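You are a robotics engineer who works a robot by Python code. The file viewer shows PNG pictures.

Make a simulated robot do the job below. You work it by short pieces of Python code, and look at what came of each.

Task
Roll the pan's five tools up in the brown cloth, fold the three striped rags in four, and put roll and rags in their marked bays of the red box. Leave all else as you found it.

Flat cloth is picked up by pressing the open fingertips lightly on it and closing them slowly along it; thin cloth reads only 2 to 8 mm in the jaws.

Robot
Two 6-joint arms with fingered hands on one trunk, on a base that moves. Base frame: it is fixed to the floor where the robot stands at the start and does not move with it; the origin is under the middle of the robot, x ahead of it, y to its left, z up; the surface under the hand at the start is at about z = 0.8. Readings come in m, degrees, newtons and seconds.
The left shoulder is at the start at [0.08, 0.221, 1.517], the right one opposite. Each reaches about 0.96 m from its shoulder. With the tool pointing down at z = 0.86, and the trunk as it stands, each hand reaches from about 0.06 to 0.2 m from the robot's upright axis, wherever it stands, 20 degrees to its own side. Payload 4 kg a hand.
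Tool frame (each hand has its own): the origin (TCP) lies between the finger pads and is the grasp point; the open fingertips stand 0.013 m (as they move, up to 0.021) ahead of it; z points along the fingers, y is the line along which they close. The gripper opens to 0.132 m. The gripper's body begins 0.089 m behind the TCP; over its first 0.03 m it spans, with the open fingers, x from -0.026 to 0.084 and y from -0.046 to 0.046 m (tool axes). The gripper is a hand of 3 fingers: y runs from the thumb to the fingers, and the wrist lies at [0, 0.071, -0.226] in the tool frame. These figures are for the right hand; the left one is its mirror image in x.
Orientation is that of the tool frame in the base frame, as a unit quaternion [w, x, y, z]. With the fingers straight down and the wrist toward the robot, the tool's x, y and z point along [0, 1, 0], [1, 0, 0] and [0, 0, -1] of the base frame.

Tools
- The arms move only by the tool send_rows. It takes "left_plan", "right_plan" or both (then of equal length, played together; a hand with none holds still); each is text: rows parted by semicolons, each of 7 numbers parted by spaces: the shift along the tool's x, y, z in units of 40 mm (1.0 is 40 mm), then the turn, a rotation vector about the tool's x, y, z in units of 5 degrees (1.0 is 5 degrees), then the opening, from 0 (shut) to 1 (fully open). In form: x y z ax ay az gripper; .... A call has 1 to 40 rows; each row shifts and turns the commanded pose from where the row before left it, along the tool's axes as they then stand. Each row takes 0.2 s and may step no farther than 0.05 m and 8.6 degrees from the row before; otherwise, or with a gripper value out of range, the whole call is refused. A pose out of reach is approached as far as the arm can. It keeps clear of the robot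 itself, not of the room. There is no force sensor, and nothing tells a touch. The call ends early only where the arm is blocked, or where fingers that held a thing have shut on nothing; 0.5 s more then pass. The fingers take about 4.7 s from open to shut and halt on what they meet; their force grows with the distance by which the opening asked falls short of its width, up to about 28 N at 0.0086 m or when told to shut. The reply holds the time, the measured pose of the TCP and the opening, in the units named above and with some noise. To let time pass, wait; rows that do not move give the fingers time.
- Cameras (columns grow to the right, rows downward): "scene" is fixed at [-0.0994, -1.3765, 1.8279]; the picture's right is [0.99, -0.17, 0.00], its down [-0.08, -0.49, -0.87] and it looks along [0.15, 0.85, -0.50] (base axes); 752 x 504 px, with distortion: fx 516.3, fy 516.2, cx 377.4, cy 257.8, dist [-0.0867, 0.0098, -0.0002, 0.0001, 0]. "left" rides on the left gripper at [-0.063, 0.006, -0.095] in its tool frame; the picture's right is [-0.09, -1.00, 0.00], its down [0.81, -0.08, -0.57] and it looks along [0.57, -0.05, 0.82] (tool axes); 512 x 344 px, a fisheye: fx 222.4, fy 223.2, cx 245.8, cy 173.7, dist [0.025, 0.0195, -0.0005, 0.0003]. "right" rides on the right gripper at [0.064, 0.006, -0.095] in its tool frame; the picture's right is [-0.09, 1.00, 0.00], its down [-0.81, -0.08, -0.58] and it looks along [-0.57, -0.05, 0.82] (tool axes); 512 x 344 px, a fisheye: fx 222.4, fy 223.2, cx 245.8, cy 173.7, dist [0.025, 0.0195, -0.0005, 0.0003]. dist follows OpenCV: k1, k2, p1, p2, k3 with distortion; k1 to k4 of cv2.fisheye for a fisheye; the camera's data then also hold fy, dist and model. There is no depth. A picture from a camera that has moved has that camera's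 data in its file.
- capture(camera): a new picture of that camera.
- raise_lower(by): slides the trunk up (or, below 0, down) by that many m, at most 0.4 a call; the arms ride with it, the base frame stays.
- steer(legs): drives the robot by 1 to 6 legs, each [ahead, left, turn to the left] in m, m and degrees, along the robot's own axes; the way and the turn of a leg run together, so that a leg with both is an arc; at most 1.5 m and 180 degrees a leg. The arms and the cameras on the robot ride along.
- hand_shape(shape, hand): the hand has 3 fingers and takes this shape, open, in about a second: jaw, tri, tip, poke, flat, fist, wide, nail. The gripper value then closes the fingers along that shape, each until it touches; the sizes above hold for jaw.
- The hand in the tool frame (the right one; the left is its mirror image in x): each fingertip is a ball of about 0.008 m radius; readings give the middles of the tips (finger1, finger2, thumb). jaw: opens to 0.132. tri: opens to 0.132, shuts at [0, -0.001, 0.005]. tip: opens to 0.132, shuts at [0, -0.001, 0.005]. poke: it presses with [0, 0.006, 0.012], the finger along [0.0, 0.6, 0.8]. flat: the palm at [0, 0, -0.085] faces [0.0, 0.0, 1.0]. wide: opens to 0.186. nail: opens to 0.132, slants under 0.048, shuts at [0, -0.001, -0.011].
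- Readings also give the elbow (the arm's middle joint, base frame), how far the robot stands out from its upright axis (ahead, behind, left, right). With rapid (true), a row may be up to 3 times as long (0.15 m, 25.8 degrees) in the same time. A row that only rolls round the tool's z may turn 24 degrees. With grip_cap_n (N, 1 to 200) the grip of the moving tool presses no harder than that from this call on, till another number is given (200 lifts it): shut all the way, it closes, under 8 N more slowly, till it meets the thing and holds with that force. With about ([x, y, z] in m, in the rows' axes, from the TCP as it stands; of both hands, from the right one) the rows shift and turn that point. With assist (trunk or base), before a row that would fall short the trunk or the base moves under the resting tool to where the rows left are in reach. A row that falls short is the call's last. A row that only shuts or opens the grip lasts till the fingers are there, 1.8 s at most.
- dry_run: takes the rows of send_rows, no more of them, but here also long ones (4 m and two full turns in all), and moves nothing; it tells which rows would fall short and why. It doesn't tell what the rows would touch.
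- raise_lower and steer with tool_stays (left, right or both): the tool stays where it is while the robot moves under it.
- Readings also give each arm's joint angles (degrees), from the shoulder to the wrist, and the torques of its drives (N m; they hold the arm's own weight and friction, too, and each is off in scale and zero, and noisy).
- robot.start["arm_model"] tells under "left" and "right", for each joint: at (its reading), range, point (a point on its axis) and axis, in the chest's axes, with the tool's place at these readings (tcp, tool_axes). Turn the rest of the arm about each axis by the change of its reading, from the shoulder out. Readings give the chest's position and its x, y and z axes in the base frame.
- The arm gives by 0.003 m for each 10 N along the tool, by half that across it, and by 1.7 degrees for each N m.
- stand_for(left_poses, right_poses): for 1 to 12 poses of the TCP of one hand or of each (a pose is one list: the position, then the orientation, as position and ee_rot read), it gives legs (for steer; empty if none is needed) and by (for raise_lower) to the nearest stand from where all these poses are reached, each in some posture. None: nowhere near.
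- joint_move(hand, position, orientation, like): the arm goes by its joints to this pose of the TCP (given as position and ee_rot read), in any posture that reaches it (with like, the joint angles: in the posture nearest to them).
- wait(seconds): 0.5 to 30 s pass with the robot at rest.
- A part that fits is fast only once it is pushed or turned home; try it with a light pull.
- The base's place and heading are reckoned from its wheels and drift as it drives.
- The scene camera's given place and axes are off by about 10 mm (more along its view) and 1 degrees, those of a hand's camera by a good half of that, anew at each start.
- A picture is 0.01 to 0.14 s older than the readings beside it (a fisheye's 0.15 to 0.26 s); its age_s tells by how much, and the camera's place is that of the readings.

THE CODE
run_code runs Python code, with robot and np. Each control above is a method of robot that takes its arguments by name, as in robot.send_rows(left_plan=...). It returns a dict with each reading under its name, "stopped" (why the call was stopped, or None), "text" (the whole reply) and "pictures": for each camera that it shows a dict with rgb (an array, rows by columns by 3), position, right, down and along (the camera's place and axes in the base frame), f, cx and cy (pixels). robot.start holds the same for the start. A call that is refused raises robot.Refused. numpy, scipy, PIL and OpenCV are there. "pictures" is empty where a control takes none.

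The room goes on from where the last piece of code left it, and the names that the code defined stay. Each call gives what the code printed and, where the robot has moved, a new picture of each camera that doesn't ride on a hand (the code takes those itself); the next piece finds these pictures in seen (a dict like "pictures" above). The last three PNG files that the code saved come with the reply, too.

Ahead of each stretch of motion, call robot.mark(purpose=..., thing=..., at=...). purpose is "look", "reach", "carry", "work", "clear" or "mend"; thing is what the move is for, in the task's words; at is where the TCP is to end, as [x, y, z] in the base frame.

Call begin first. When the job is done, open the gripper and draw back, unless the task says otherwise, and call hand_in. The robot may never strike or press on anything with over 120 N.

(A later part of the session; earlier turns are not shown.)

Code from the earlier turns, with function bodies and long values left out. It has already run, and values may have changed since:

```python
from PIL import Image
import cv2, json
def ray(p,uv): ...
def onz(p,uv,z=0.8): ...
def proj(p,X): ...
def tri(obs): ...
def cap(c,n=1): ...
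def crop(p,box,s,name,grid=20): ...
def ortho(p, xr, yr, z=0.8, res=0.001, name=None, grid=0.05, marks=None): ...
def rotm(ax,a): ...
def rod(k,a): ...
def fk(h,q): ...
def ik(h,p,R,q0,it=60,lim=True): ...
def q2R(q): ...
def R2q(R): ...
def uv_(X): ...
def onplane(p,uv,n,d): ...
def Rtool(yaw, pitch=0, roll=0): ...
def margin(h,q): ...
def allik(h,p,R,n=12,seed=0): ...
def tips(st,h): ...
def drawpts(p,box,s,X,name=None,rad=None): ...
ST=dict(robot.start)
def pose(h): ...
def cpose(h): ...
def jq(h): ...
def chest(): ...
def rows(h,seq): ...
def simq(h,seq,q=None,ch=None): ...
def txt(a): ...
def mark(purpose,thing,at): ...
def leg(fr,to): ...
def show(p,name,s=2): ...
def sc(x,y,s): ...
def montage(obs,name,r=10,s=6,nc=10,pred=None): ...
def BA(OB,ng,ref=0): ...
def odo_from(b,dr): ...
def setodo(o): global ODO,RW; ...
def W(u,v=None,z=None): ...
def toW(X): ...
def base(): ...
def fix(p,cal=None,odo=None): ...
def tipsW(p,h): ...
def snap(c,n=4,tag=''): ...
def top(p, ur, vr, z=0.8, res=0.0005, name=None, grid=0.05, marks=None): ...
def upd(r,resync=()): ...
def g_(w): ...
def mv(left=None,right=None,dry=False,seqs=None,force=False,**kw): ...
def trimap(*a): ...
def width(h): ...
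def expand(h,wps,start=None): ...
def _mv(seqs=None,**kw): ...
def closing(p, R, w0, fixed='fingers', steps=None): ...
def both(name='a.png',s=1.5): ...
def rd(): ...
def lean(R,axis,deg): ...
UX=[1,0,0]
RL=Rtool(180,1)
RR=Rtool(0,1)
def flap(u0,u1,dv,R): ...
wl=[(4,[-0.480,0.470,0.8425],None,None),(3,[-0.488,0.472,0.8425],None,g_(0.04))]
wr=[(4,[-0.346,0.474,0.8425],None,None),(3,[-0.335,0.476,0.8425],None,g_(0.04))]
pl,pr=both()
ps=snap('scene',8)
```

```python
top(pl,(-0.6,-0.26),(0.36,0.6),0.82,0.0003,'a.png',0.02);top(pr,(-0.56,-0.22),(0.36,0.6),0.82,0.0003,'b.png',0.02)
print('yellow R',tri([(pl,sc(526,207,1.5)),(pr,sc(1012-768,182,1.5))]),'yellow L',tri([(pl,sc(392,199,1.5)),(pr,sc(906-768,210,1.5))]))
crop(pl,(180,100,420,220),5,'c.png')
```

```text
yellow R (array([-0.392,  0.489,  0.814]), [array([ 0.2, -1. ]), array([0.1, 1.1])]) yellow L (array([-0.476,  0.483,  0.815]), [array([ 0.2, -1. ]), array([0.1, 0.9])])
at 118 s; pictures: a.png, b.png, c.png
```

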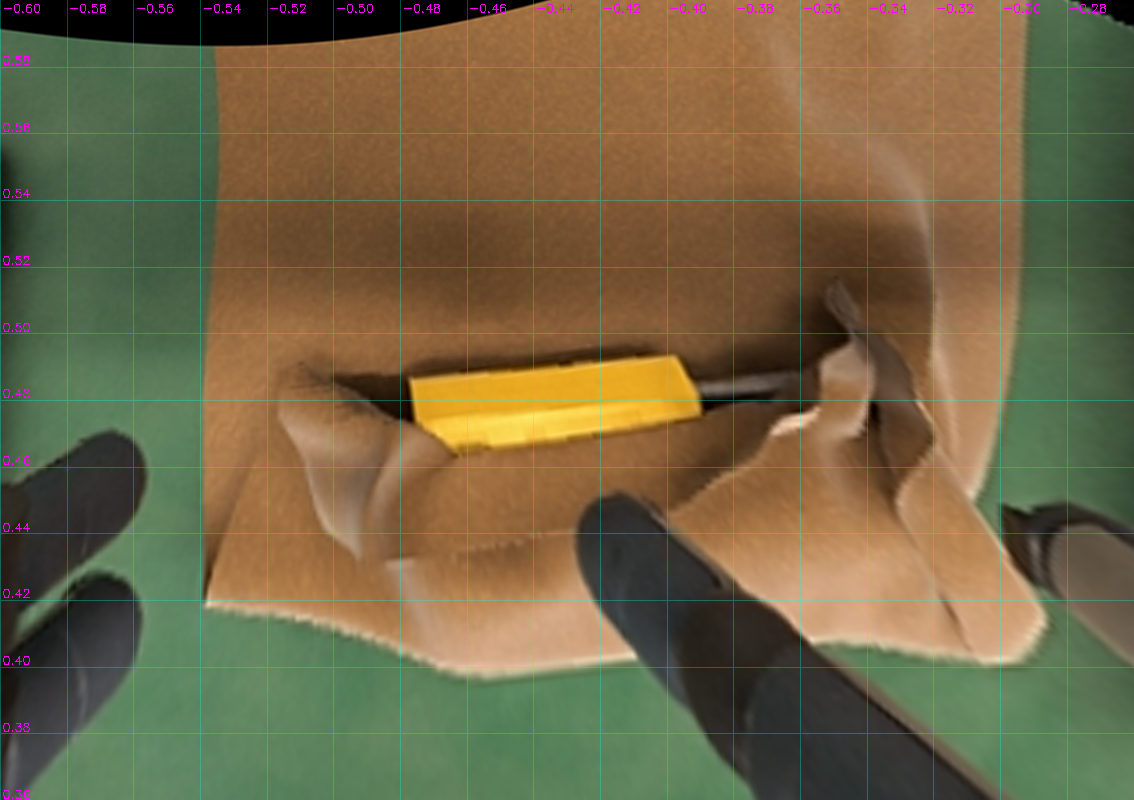

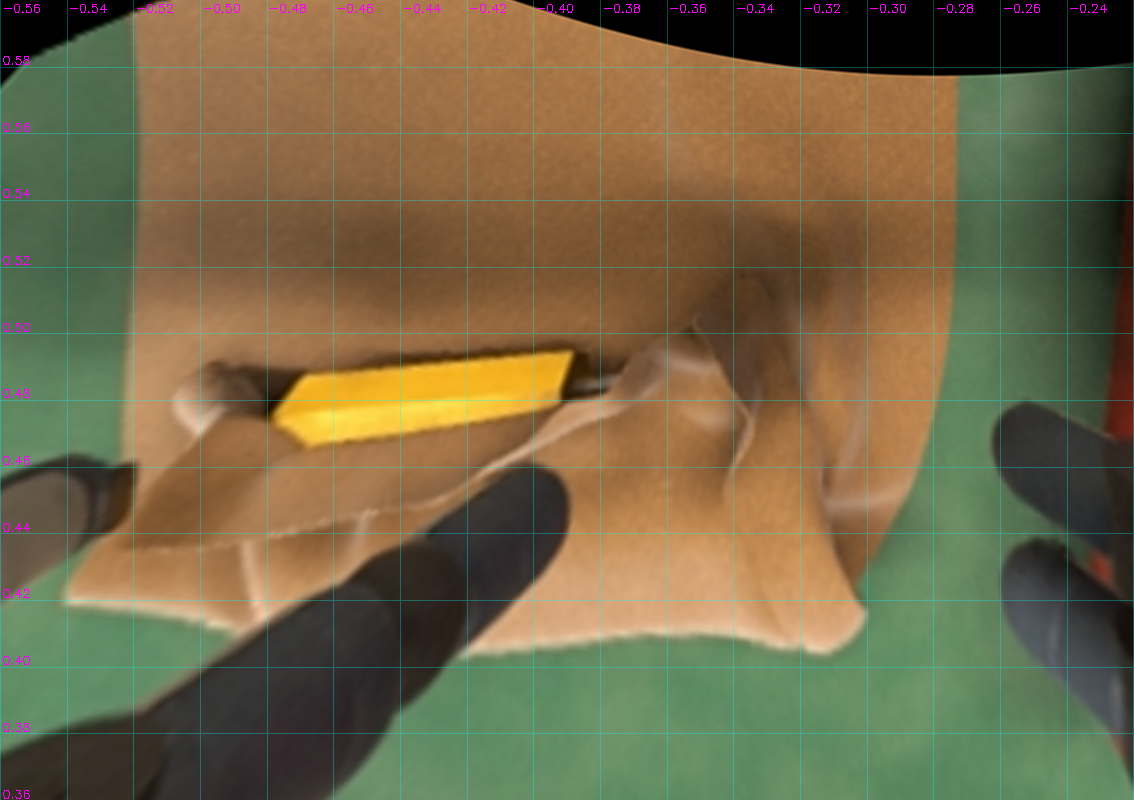

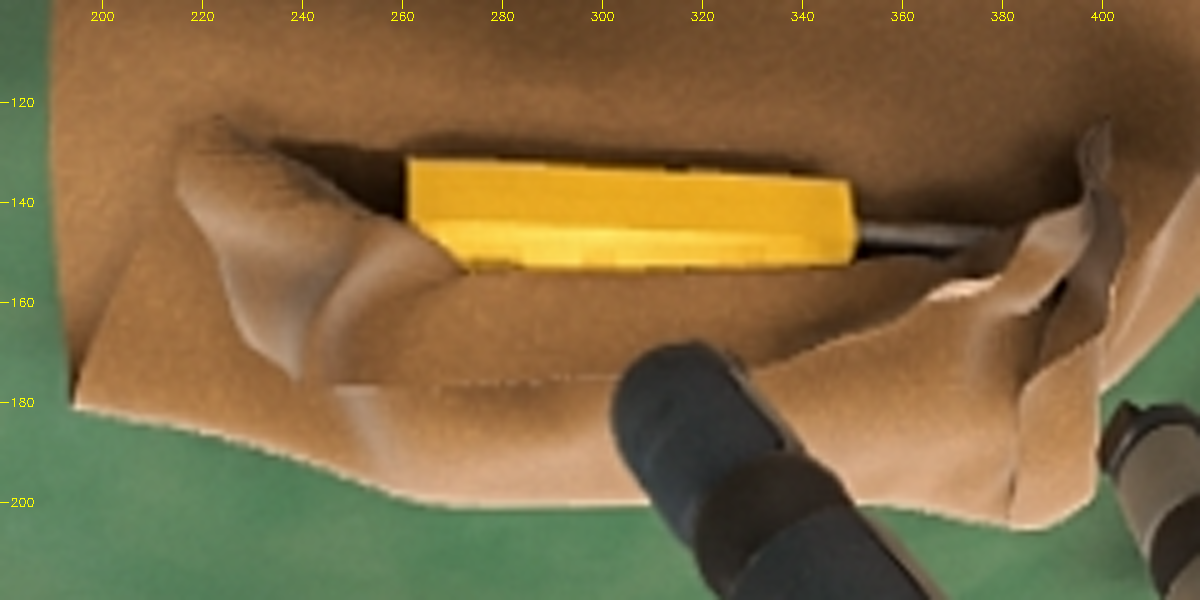

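```python
print(trimap((pl,[-0.484,0.431,0.82]),(pr,[-0.487,0.437,0.82])))
print(trimap((pl,[-0.463,0.4635,0.82]),(pr,[-0.468,0.466,0.82])))
print(trimap((pl,[-0.538,0.419,0.82]),(pr,[-0.541,0.420,0.82])))
print(trimap((pl,[-0.368,0.471,0.82]),(pr,[-0.385,0.475,0.82])))
print(onplane(ps,[[214,268.7],[213,257.5],[220,256.5]],np.array([0,1.,0]),0.41),onplane(ps,[[213,257.5],[220,256.5]],np.array([0,1.,0]),0.44))
```

```text
(array([-0.484,  0.438,  0.824]), [array([ 0.3, -2.1]), array([-0. ,  1.8])])
(array([-0.464,  0.468,  0.825]), [array([ 0.2, -0.9]), array([0. , 0.8])])
(array([-0.537,  0.422,  0.823]), [array([ 0. , -0.2]), array([-0. ,  0.2])])
(array([-0.379,  0.482,  0.834]), [array([ 0.2, -1.1]), array([0. , 1.3])])
[[-0.399  0.41   0.807]
 [-0.395  0.41   0.856]
 [-0.369  0.41   0.856]] [[-0.398  0.44   0.839]
 [-0.372  0.44   0.84 ]]
at 118 s; pictures: none, as the robot has not moved
```

```python
import matplotlib; matplotlib.use('Agg'); import matplotlib.pyplot as plt
def sweep(ps_,ur,vr,zs,res=0.0007,win=9,name=None,minc=0.45,hp=4):
    C=[]
    for z in zs:
        I=[]
        for p in ps_:
            g=top(p,ur,vr,z,res,None,0).astype(np.float32);g=np.log(g+8)
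            g=g-cv2.GaussianBlur(g,(0,0),hp);I.append(g)
        c=0;n=0
        for i in range(len(I)):
            for j in range(i+1,len(I)):
                B=lambda x:cv2.GaussianBlur(x.sum(2),(0,0),win/2)
                c=c+B(I[i]*I[j])/np.sqrt(B(I[i]**2)*B(I[j]**2)+1e-9);n+=1
        C.append(c/n)
    C=np.array(C);k=C.argmax(0);Z=np.array(zs)[k].astype(float);cm=C.max(0);Z[cm<minc]=np.nan
    if name:
        plt.figure(figsize=(13,13*(vr[1]-vr[0])/(ur[1]-ur[0])*0.9+0.5));plt.imshow(Z,extent=[*ur,*vr],cmap='turbo',vmin=zs[0],vmax=zs[-1]);plt.colorbar();plt.grid(alpha=.3);plt.tight_layout();plt.savefig(name,dpi=90);plt.close()
    return Z,cm
pl=snap('left',16);pr=snap('right',16)
Z,cm=sweep([pl,pr],(-0.56,-0.26),(0.38,0.58),np.arange(0.795,0.86,0.001),0.0006,12,'a.png',0.35)
```

```text
Traceback (most recent call last):
  File "code52", line 2, in <module>
    import matplotlib; matplotlib.use('Agg'); import matplotlib.pyplot as plt
    ^^^^^^^^^^^^^^^^^
ModuleNotFoundError: No module named 'matplotlib'
at 118 s; pictures: none, as the robot has not moved
```

```python
def heat(Z,ur,vr,res,z0,z1,name,s=2):
    g=np.nan_to_num((Z-z0)/(z1-z0)).clip(0,1);im=cv2.applyColorMap((g*255).astype(np.uint8),cv2.COLORMAP_TURBO)[...,::-1].copy();im[np.isnan(Z)]=255
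    im=cv2.resize(im,None,fx=s,fy=s,interpolation=cv2.INTER_NEAREST);r=res/s
    for u in np.arange(np.ceil(ur[0]/.02)*.02,ur[1],.02):
        cv2.putText(im,f'{u:.2f}',(int((u-ur[0])/r)-15,12),0,0.4,(0,0,0),1)
        for v in np.arange(np.ceil(vr[0]/.02)*.02,vr[1],.02):
            i,j=int((vr[1]-v)/res),int((u-ur[0])/res)
            if i<Z.shape[0] and j<Z.shape[1] and np.isfinite(Z[i,j]): cv2.putText(im,'%d'%round((Z[i,j]-0.8)*1000),(j*s-6,i*s+4),0,0.4,(0,0,0),1)
    for v in np.arange(np.ceil(vr[0]/.02)*.02,vr[1],.02):cv2.putText(im,f'{v:.2f}',(0,int((vr[1]-v)/r)+4),0,0.4,(255,0,255),1)
    Image.fromarray(im).save(name)
def sweep(ps_,ur,vr,zs,res=0.0007,win=9,name=None,minc=0.45,hp=4):
    C=[];B=lambda x:cv2.GaussianBlur(x.sum(2),(0,0),win/2)
    for z in zs:
        I=[]
        for p in ps_:
            g=top(p,ur,vr,z,res,None,0).astype(np.float32);g=np.log(g+8)
            g=cv2.GaussianBlur(g,(0,0),1)-cv2.GaussianBlur(g,(0,0),hp);I.append(g)
        c=0;n=0
        for i in range(len(I)):
            for j in range(i+1,len(I)):
                c=c+B(I[i]*I[j])/np.sqrt(B(I[i]**2)*B(I[j]**2)+1e-12);n+=1
        C.append(c/n)
    C=np.array(C);k=C.argmax(0);Z=np.array(zs)[k].astype(float);cm=C.max(0);Z[cm<minc]=np.nan
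    if name: heat(Z,ur,vr,res,zs[0],zs[-1],name)
    return Z,cm
pl=snap('left',16);pr=snap('right',16)
Z,cm=sweep([pl,pr],(-0.56,-0.26),(0.38,0.58),np.arange(0.795,0.86,0.001),0.0006,14,'a.png',0.35)
```

```text
at 118 s; pictures: a.png
```

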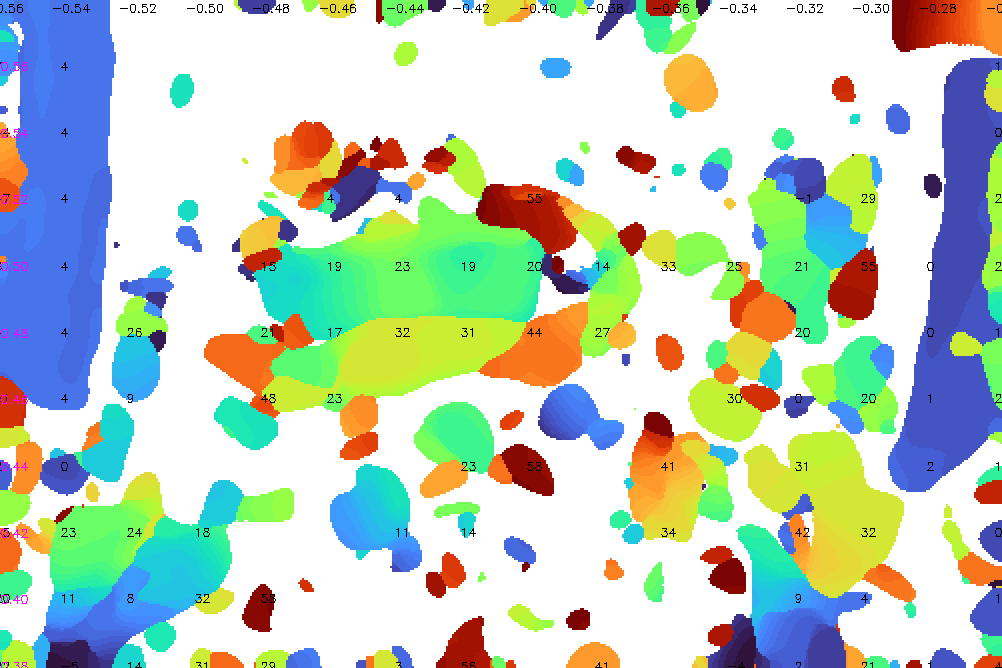

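```python
def hpf(p,ur,vr,z,res):
    g=np.log(top(p,ur,vr,z,res,None,0).astype(np.float32).sum(2)+20);return cv2.GaussianBlur(g,(0,0),1)-cv2.GaussianBlur(g,(0,0),5)
def match(pa,pb,u,v,z,h=0.015,m=0.008,res=0.0004):
    A=hpf(pa,(u-h,u+h),(v-h,v+h),z,res);Bb=hpf(pb,(u-h-m,u+h+m),(v-h-m,v+h+m),z,res)
    c=cv2.matchTemplate(Bb,A,cv2.TM_CCOEFF_NORMED);i,j=np.unravel_index(c.argmax(),c.shape)
    return c.max(),(j*res-m),-(i*res-m)
for u in(-0.5,-0.45,-0.4,-0.35,-0.31):
    for v in(0.53,0.56):print(u,v,np.array(match(pl,pr,u,v,0.802))*[1,1000,1000])
```

```text
-0.5 0.53 [ 0.736 -0.4    2.   ]
-0.5 0.56 [ 0.762 -0.8    2.4  ]
-0.45 0.53 [0.779 0.    2.4  ]
-0.45 0.56 [0.853 0.    2.4  ]
-0.4 0.53 [0.843 0.8   2.4  ]
-0.4 0.56 [0.892 0.8   2.8  ]
-0.35 0.53 [0.259 0.8   2.8  ]
-0.35 0.56 [ 0.259 -6.4    3.6  ]
-0.31 0.53 [ 0.241 -8.     3.2  ]
-0.31 0.56 [ 0.19  6.   -5.2 ]
at 118 s; pictures: none, as the robot has not moved
```

```python
pr2=dict(pr);pr2['position']=pr['position']+[0,-0.0012,0];pl2=dict(pl);pl2['position']=pl['position']+[0,0.0012,0]
Z,cm=sweep([pl2,pr2],(-0.56,-0.26),(0.38,0.58),np.arange(0.795,0.86,0.0007),0.0005,12,'a.png',0.45)
```

```text
at 118 s; pictures: a.png
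```

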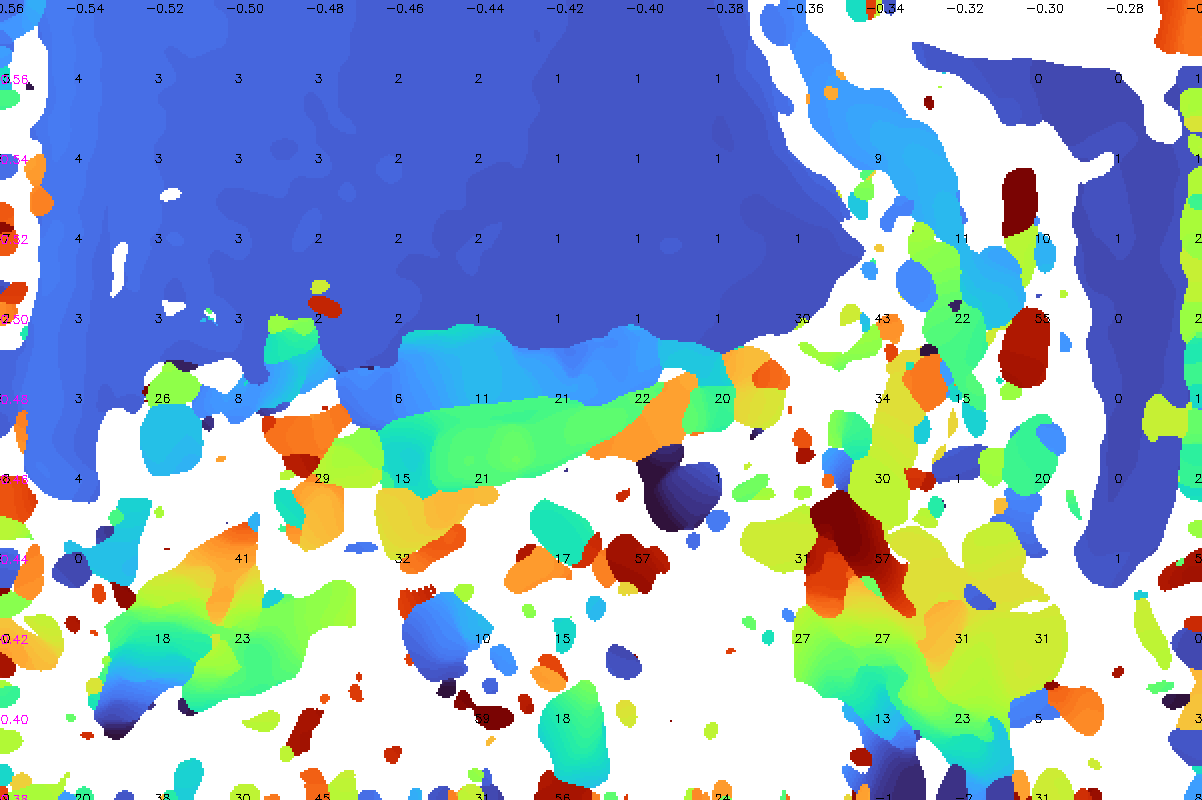

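```python
RL0=Rtool(180,0);RR0=Rtool(0,0)
wl=[(5,[-0.462,0.425,0.87],RL0,g_(0.03)),(3,[-0.455,0.408,0.8475],None,None),(5,[-0.455,0.468,0.846],None,None),(4,[-0.455,0.507,0.83],None,None),(4,[-0.47,0.54,0.885],None,g_(0.05))]
wr=[(8,[-0.30,0.53,0.895],RR0,g_(0.05))]
mv(wl,wr,dry=True)
mark('work','brown cloth',[-0.455,0.507,0.83])
mv(wl,wr)
pl,pr=both();top(pl,(-0.6,-0.26),(0.36,0.6),0.825,0.0003,'b.png',0.02)
```

```text
left n 21 step 0.021 rot 1.6 ikerr 0.0001@7 margin [ 67.  58.  61. 121.  42.  61.] dq 4 qend [-27.   7.  73.  40. -66. 103.]
right n 21 step 0.006 rot 1.0 ikerr 0.0001@3 margin [ 98.  62.  60. 124.  23.  85.] dq 1 qend [  9.  -3.  86.  40. -89.  80.]
left t 122.8 at [-0.47   0.54   0.884] err mm [ 0.  -0.2 -0.5] deg 0.3 w 0.0495 q [-27.   6.  74.  39. -66. 104.]
right t 122.8 at [-0.301  0.53   0.894] err mm [-1.3 -0.  -0.8] deg 0.2 w 0.0491 q [  9.  -4.  87.  39. -89.  80.]
at 123 s; pictures: scene, a.png, b.png
```

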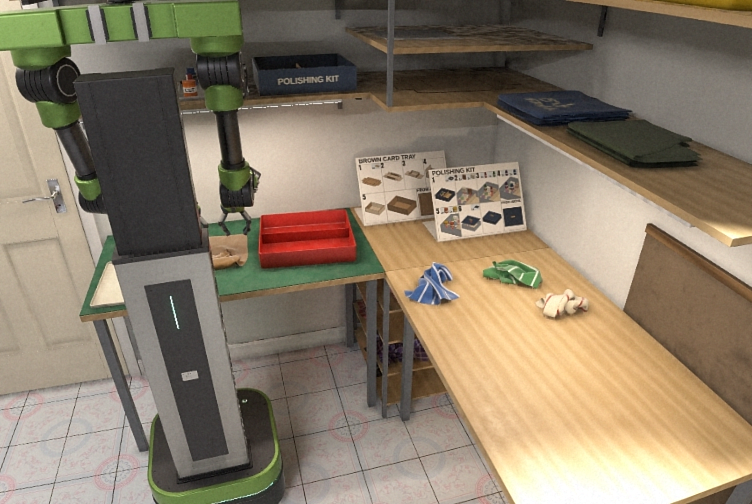

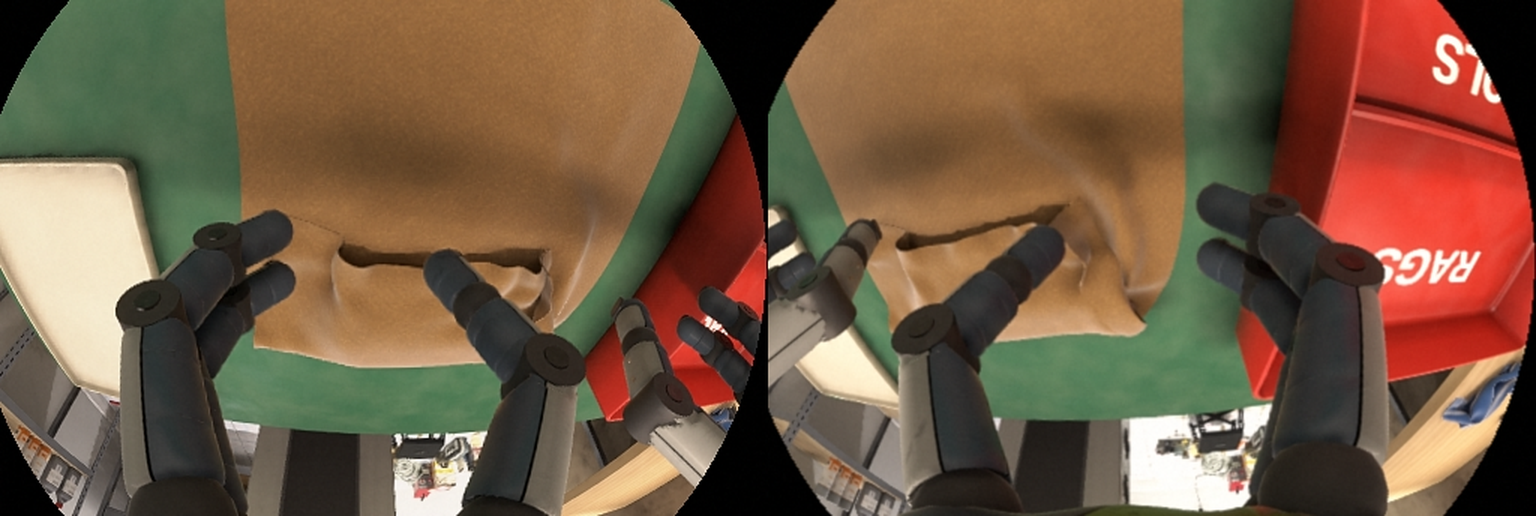

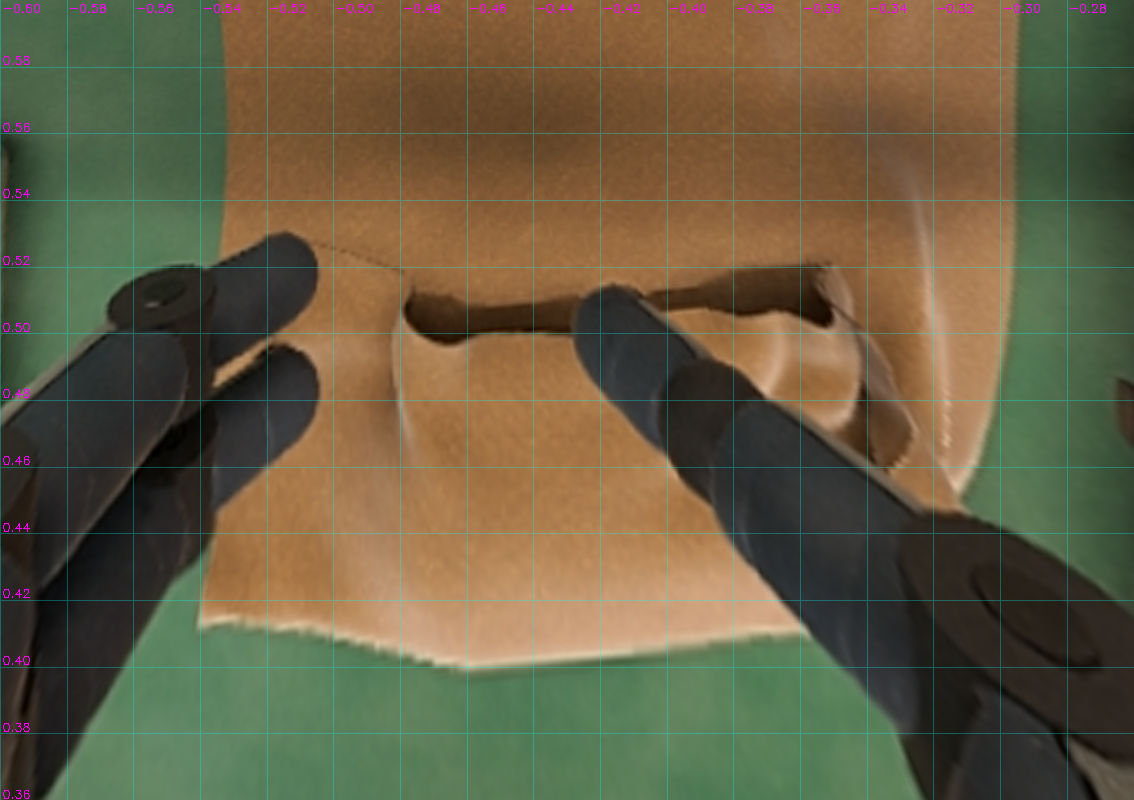

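```python
c,C=chest()
for H in[1.52,1.48,1.44,1.40]:
    ch=(np.r_[c[:2],H],C);s=''
    for h,u,R in(('left',-0.50,RL0),('right',-0.32,RR0)):
        seq=expand(h,[(10,[u,0.685,0.813],R,None),(10,[u,0.5,0.97],lean(R,UX,20),None),(10,[u,0.36,0.83],lean(R,UX,40),None)])
        Q,E=simq(h,seq,ch=ch);s+=f' {h} err {E.max():.3f} mg {np.array([margin(h,q) for q in Q]).min(0).round()} far {Q[9].round()} end {Q[-1].round()}\n'
    print(H,'\n'+s)
```

```text
1.52 
 left err 0.066 mg [ 32.  37.  10. 114.  41.   0.] far [-18.  42.  12.  50. -54.  75.] end [-75. -29.  96. -49. -22. 172.]
 right err 0.000 mg [ 68.  23.  23. 105.  19.  86.] far [  5.  26.  42.  41. -75.  74.] end [ 39. -43. 100.  59. -72.  10.]

1.48 
 left err 0.016 mg [ 33.  34.  23. 122.  36.   0.] far [-18.  30.  43.  42. -67.  91.] end [-74. -31. 104. -39. -25. 172.]
 right err 0.000 mg [ 68.  20.  17. 107.  14.  82.] far [  5.  22.  56.  40. -83.  80.] end [ 39. -46. 109.  57. -74.  15.]

1.44 
 left err 0.000 mg [ 33.  32.  17. 124.  31.   4.] far [-18.  27.  55.  40. -74.  97.] end [-74. -34. 112. -32. -30. 168.]
 right err 0.000 mg [ 68.  16.  11. 108.   9.  77.] far [  5.  20.  66.  40. -89.  85.] end [ 39. -50. 117.  56. -77.  19.]

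1.4 
 left err 0.000 mg [ 33.  31.  12. 125.  25.  10.] far [-17.  25.  65.  39. -80. 102.] end [-74. -35. 120. -28. -36. 162.]
 right err 0.000 mg [ 68.  14.   5. 109.   4.  73.] far [  5.  19.  74.  40. -94.  90.] end [ 39. -52. 125.  55. -80.  23.]
at 123 s; pictures: none, as the robot has not moved
```

```python
mark('reach','brown cloth',[-0.505,0.68,0.814])
r=robot.raise_lower(by=-0.11,tool_stays='both');upd(r,('left','right'));print(r['stopped'],ST['chest position'],pose('left')[0],pose('right')[0])
mv([(8,[-0.505,0.68,0.84],Rtool(180,1),g_(0.056))],[(8,[-0.315,0.675,0.84],Rtool(0,1),g_(0.056))])
pl,pr=both()
a=top(pl,(-0.6,-0.42),(0.6,0.74),0.802,0.0003,None,0.01);b=top(pr,(-0.40,-0.22),(0.6,0.74),0.802,0.0003,None,0.01);Image.fromarray(np.hstack([a,b])).save('b.png')
```

```text
None [-0.4896, 0.0444, 1.4676] [-0.47   0.54   0.885] [-0.301  0.53   0.895]
left t 127.1 at [-0.504  0.681  0.84 ] err mm [ 0.5  1.  -0.1] deg 0.1 w 0.055 q [-18.  25.  58.  39. -75.  98.]
right t 127.1 at [-0.315  0.675  0.839] err mm [ 0.1  0.  -0.6] deg 0.3 w 0.0554 q [  5.  18.  70.  39. -90.  86.]
at 127 s; pictures: scene, a.png, b.png
```

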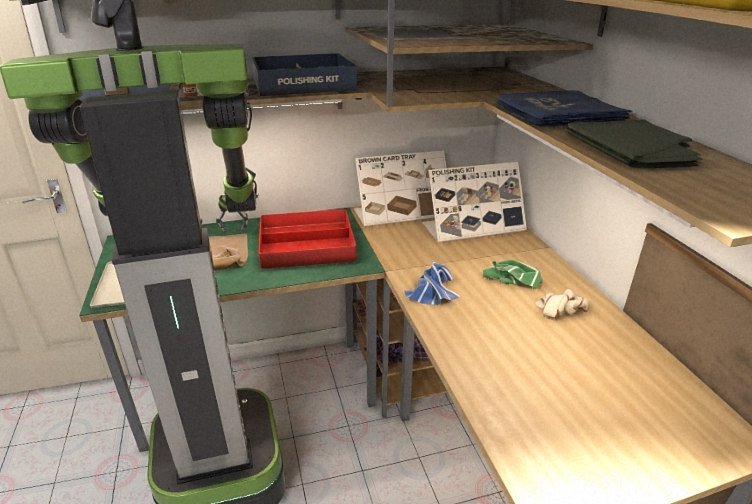

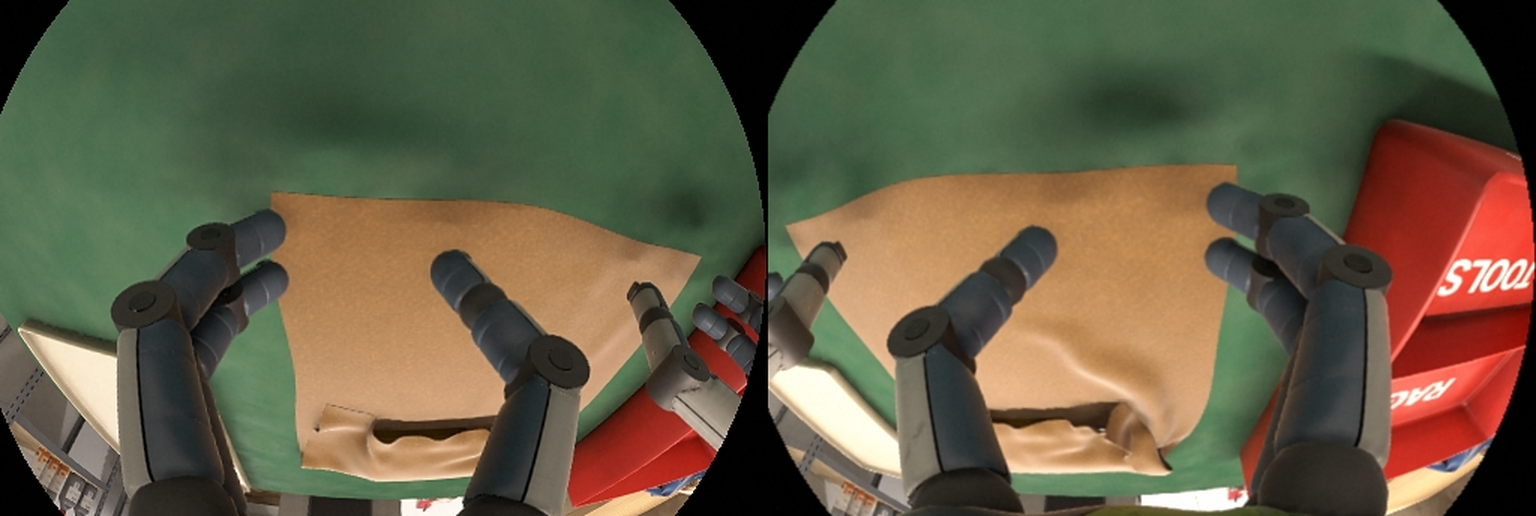

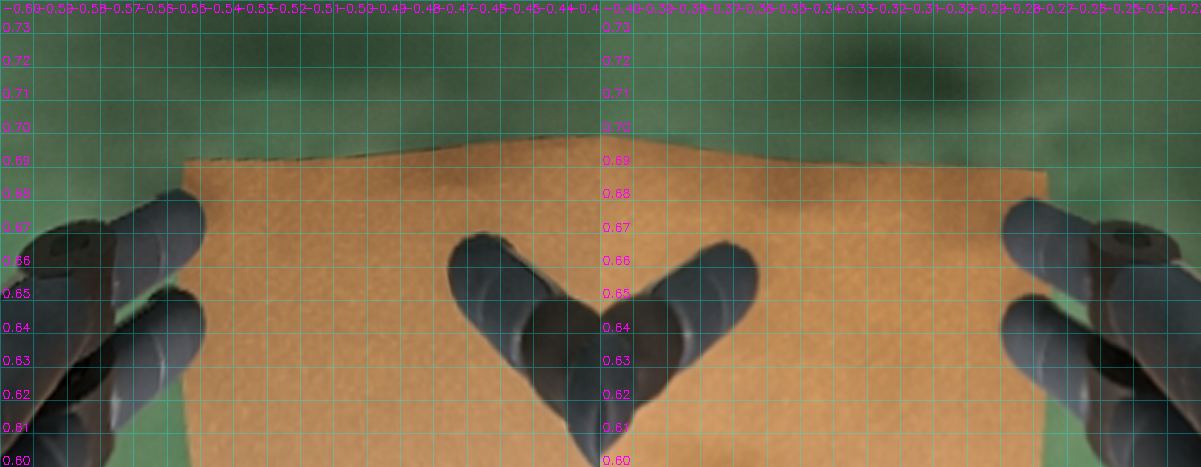

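```python
pL=np.array([-0.502,0.6745,0.8132]);pR=np.array([-0.308,0.672,0.8132])
mark('reach','brown cloth',pL)
mv([(4,pL,Rtool(180,1.2),None)],[(4,pR,Rtool(0,1.0),None)]);rd()
mark('work','brown cloth',pL+[0.026,0,0])
mv([(1,pL+[0.001,0,0],None,0.0),(10,pL+[0.026,0,0],None,0.0),(1,None,None,0.0)],[(1,pR-[0.001,0,0],None,0.0),(10,pR-[0.026,0,0],None,0.0),(1,None,None,0.0)],grip_cap_n=12)
rd();pl,pr=both()
```

```text
left t 128.4 at [-0.502  0.676  0.814] err mm [0.  1.2 1.2] deg 0.6 w 0.055 q [-18.  26.  53.  40. -71.  95.]
right t 128.4 at [-0.308  0.672  0.815] err mm [-0.5  0.1  1.4] deg 0.5 w 0.0558 q [  6.  18.  64.  39. -87.  82.]
left tipsW [[-0.5377, 0.6875, 0.8098], [-0.5382, 0.664, 0.8101], [-0.4654, 0.6752, 0.8096]] tool [[-0.0118, 0.0356, 0.005], [0.0117, 0.0362, 0.0047], [0.0005, -0.0366, 0.0044]] tq [-0.17, 14.1, -0.42, 5.24, 0.4, -0.32, 0.02]
right tipsW [[-0.2723, 0.6848, 0.8098], [-0.2724, 0.66, 0.8096], [-0.3451, 0.6724, 0.8105]] tool [[0.0126, 0.0361, 0.0051], [-0.0122, 0.036, 0.0054], [0.0003, -0.0367, 0.0037]] tq [3.27, 19.09, 0.01, 4.47, -0.25, 0.03, -0.18]
STOPPED stopped in row 1 (left hand): the held thing left the tool; the commanded pose is now the measured one
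left t 132.0 at [-0.5    0.676  0.815] err mm [0. 0. 0.] deg 0.0 w 0.0012 q [-18.  26.  53.  40. -71.  95.]
right t 132.0 at [-0.308  0.672  0.816] err mm [0. 0. 0.] deg 0.0 w 0.0 q [  6.  18.  65.  39. -87.  83.]
Traceback (most recent call last):
  File "code59", line 6, in <module>
    mv([(1,pL+[0.001,0,0],None,0.0),(10,pL+[0.026,0,0],None,0.0),(1,None,None,0.0)],[(1,pR-[0.001,0,0],None,0.0),(10,pR-[0.026,0,0],None,0.0),(1,None,None,0.0)],grip_cap_n=12)
    ~~^^^^^^^^^^^^^^^^^^^^^^^^^^^^^^^^^^^^^^^^^^^^^^^^^^^^^^^^^^^^^^^^^^^^^^^^^^^^^^^^^^^^^^^^^^^^^^^^^^^^^^^^^^^^^^^^^^^^^^^^^^^^^^^^^^^^^^^^^^^^^^^^^^^^^^^^^^^^^^^^^^^^^^^^^
  File "code17", line 17, in mv
    return _mv(seqs=S,**kw)
  File "code30", line 7, in _mv
    raise RuntimeError('stopped')
RuntimeError: stopped
at 132 s; pictures: scene
```

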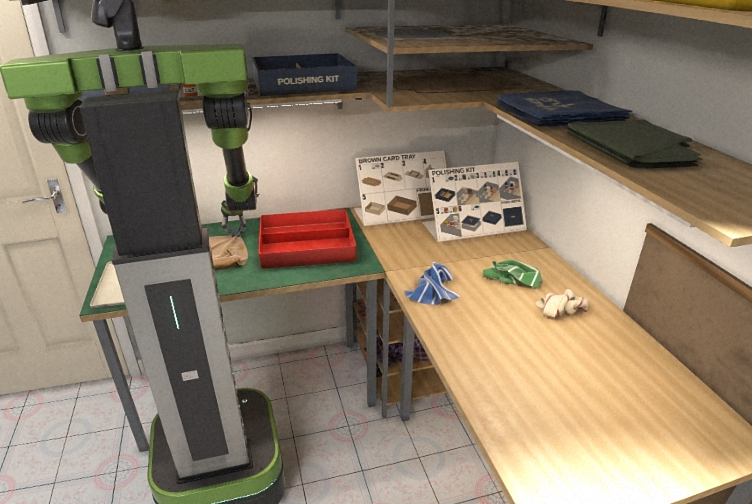

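```python
rd();pl,pr=both()
```

```text
left tipsW [[-0.5013, 0.6879, 0.81], [-0.5063, 0.6642, 0.8091], [-0.4834, 0.6758, 0.8099]] tool [[-0.0121, 0.0011, 0.0047], [0.0116, 0.0061, 0.0057], [0.0, -0.0168, 0.0046]] tq [1.15, 14.49, -0.45, 5.46, -0.31, 0.27, -0.15]
right tipsW [[-0.3056, 0.6834, 0.8108], [-0.3009, 0.6603, 0.8107], [-0.3208, 0.6733, 0.8115]] tool [[0.011, 0.0023, 0.0053], [-0.0121, 0.0071, 0.0056], [0.0008, -0.0128, 0.0044]] tq [4.21, 19.49, 0.06, 5.68, -0.21, -0.32, -0.06]
at 132 s; pictures: a.png
```

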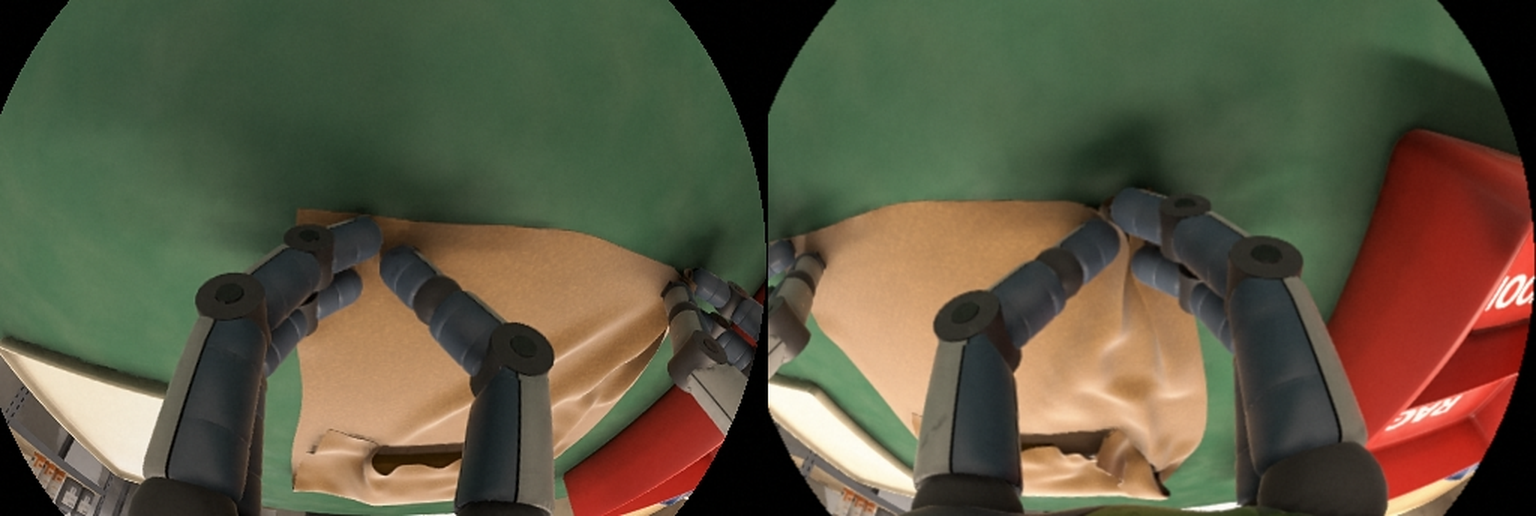

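```python
top(pl,(-0.58,-0.26),(0.6,0.74),0.802,0.0003,'a.png',0.01);crop(pr,(170,90,320,220),7,'b.png')
```

```text
at 132 s; pictures: a.png, b.png
```

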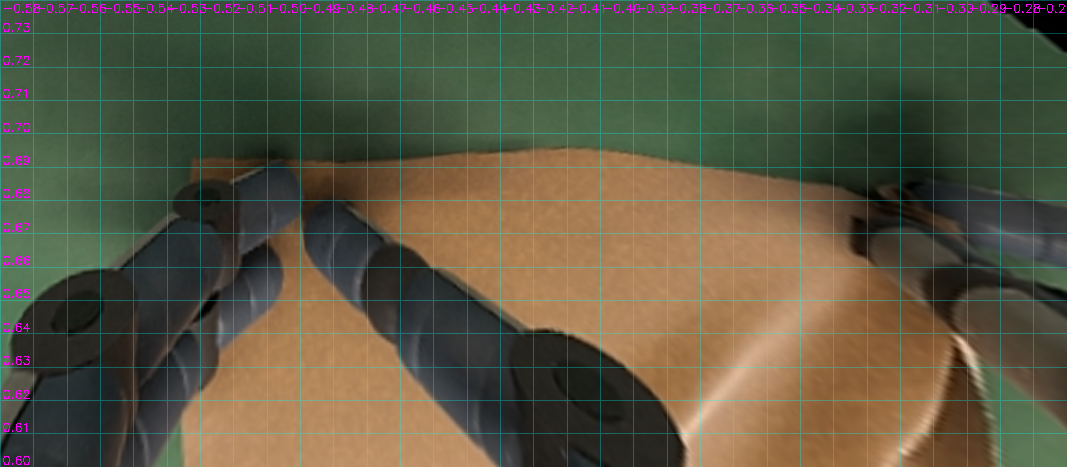

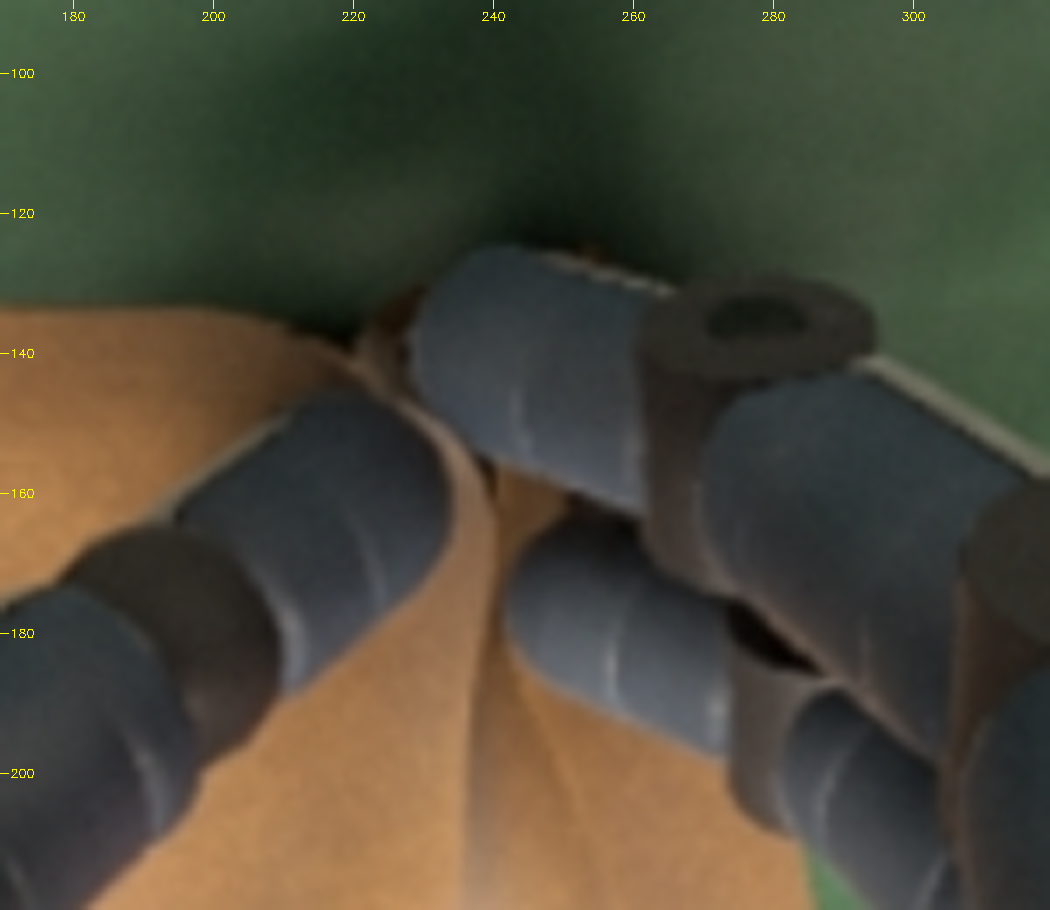

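```python
pL=np.array([-0.476,0.674,0.8128])
mark('mend','brown cloth',pL)
mv([(2,[-0.499,0.676,0.828],Rtool(180,1.2),g_(0.064)),(8,pL+[0,0,0.014],None,None),(3,pL,None,None)],[(3,[-0.308,0.672,0.8185],Rtool(0,1),0.0),(8,[-0.316,0.672,0.8185],None,0.0)],grip_cap_n=16)
rd();pl,pr=both('b.png')
```

```text
left t 135.7 at [-0.476  0.675  0.814] err mm [0.3 0.6 1. ] deg 0.3 w 0.0632 q [-21.  28.  50.  40. -68.  97.]
right t 135.7 at [-0.316  0.673  0.818] err mm [ 0.4  0.7 -0.4] deg 0.3 w 0.0 q [  5.  18.  65.  39. -87.  84.]
left tipsW [[-0.5144, 0.687, 0.81], [-0.5161, 0.6625, 0.8096], [-0.4348, 0.6742, 0.8099]] tool [[-0.0123, 0.0387, 0.0044], [0.0122, 0.0403, 0.0048], [0.0004, -0.041, 0.0033]] tq [0.7, 13.46, -0.44, 4.3, -0.4, 0.14, -0.15]
right tipsW [[-0.314, 0.6838, 0.8134], [-0.3113, 0.6605, 0.8147], [-0.3234, 0.6722, 0.8152]] tool [[0.0112, 0.0015, 0.0047], [-0.0121, 0.0044, 0.0035], [-0.0005, -0.0078, 0.0028]] tq [2.21, 21.74, 0.39, 5.66, 0.2, -0.34, -0.02]
at 136 s; pictures: scene, b.png
```

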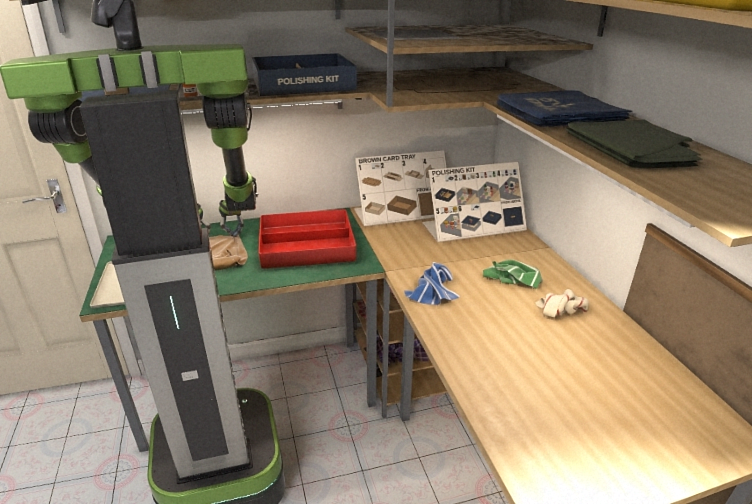

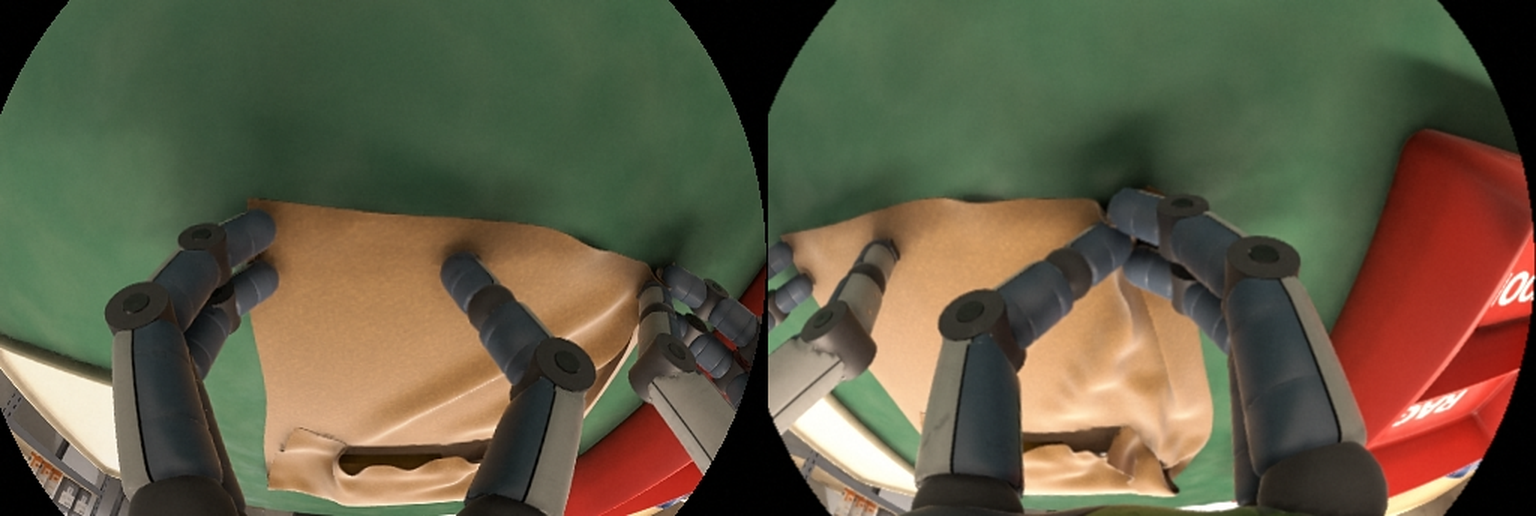

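```python
mark('work','brown cloth',pL)
try:
    mv([(12,pL,None,0.0),(1,None,None,0.0)],[(12,[-0.347,0.672,0.8185],None,0.0)],grip_cap_n=12)
except RuntimeError as e: print(e)
rd();pl,pr=both('b.png')
```

```text
left t 138.9 at [-0.474  0.675  0.813] err mm [ 1.7  0.9 -0.2] deg 0.1 w 0.0265 q [-21.  28.  50.  40. -68.  97.]
right t 138.9 at [-0.346  0.673  0.818] err mm [ 0.6  0.8 -0.5] deg 0.3 w 0.0 q [  1.  18.  65.  39. -84.  87.]
left tipsW [[-0.4781, 0.6871, 0.8111], [-0.4813, 0.6627, 0.8108], [-0.4458, 0.6744, 0.8099]] tool [[-0.0122, 0.0038, 0.0016], [0.0122, 0.0069, 0.0019], [0.0004, -0.0285, 0.0021]] tq [1.82, 13.95, -0.82, 5.22, -0.55, -0.01, -0.03]
right tipsW [[-0.3443, 0.6841, 0.8121], [-0.342, 0.6606, 0.8146], [-0.3542, 0.6723, 0.8151]] tool [[0.0114, 0.0019, 0.0059], [-0.0121, 0.0044, 0.0035], [-0.0005, -0.0078, 0.0028]] tq [3.59, 19.44, 0.48, 5.8, -0.11, -0.32, -0.01]
at 139 s; pictures: scene, b.png
```

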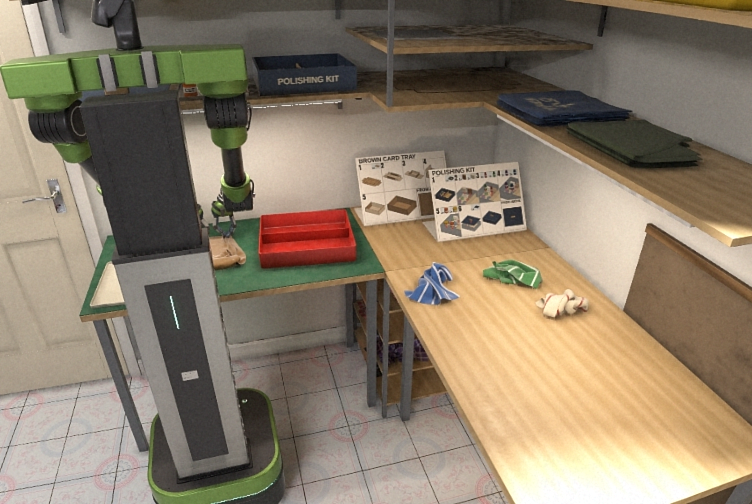

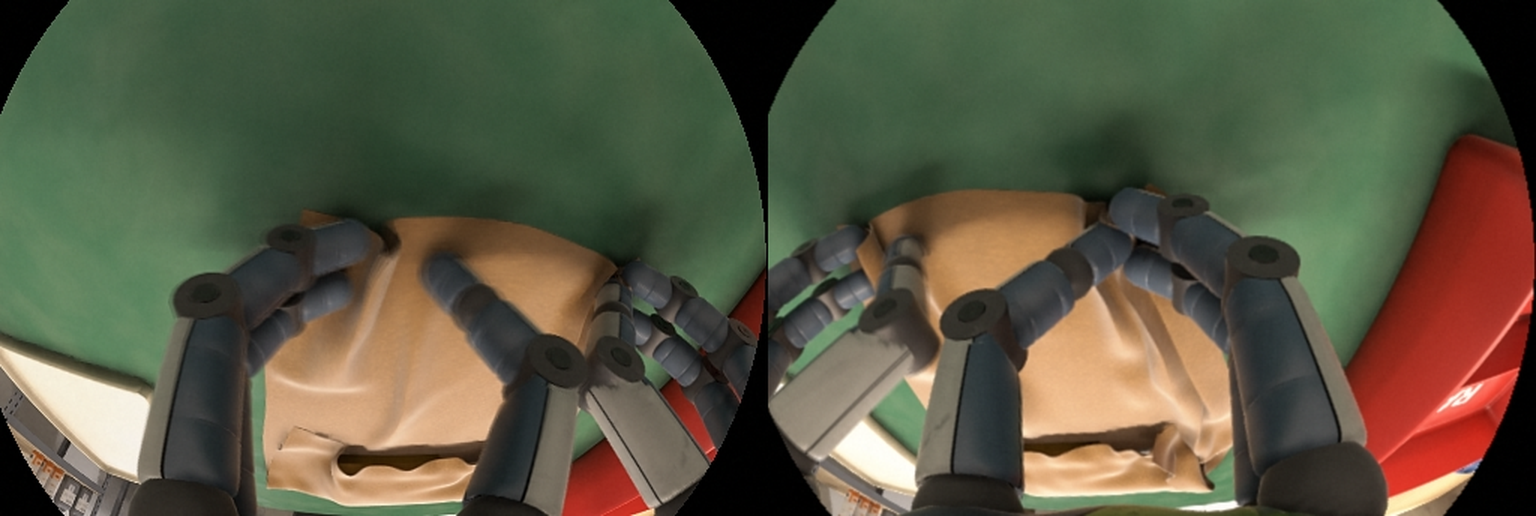

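```python
try:
    mv([(3,pL+[0,0,0.0017],None,0.0),(1,None,None,0.0)],grip_cap_n=18)
except RuntimeError as e: print(e)
rd();pl,pr=both('b.png')
```

```text
left t 141.0 at [-0.477  0.674  0.813] err mm [-1.1 -0.5 -1.9] deg 0.3 w 0.0066 q [-21.  27.  50.  39. -68.  97.]
left tipsW [[-0.4707, 0.6855, 0.8109], [-0.472, 0.6615, 0.8114], [-0.4601, 0.6737, 0.8117]] tool [[-0.012, -0.0064, 0.0015], [0.012, -0.0051, 0.0011], [-0.0002, -0.017, 0.0005]] tq [-0.64, 16.18, -0.44, 6.81, 0.43, -0.08, 0.03]
right tipsW [[-0.345, 0.6842, 0.8123], [-0.3427, 0.6607, 0.8148], [-0.3548, 0.6723, 0.8153]] tool [[0.0114, 0.0019, 0.0059], [-0.0121, 0.0044, 0.0035], [-0.0005, -0.0078, 0.0028]] tq [2.28, 19.78, 0.39, 5.92, 0.22, -0.3, -0.02]
at 141 s; pictures: scene, b.png
```

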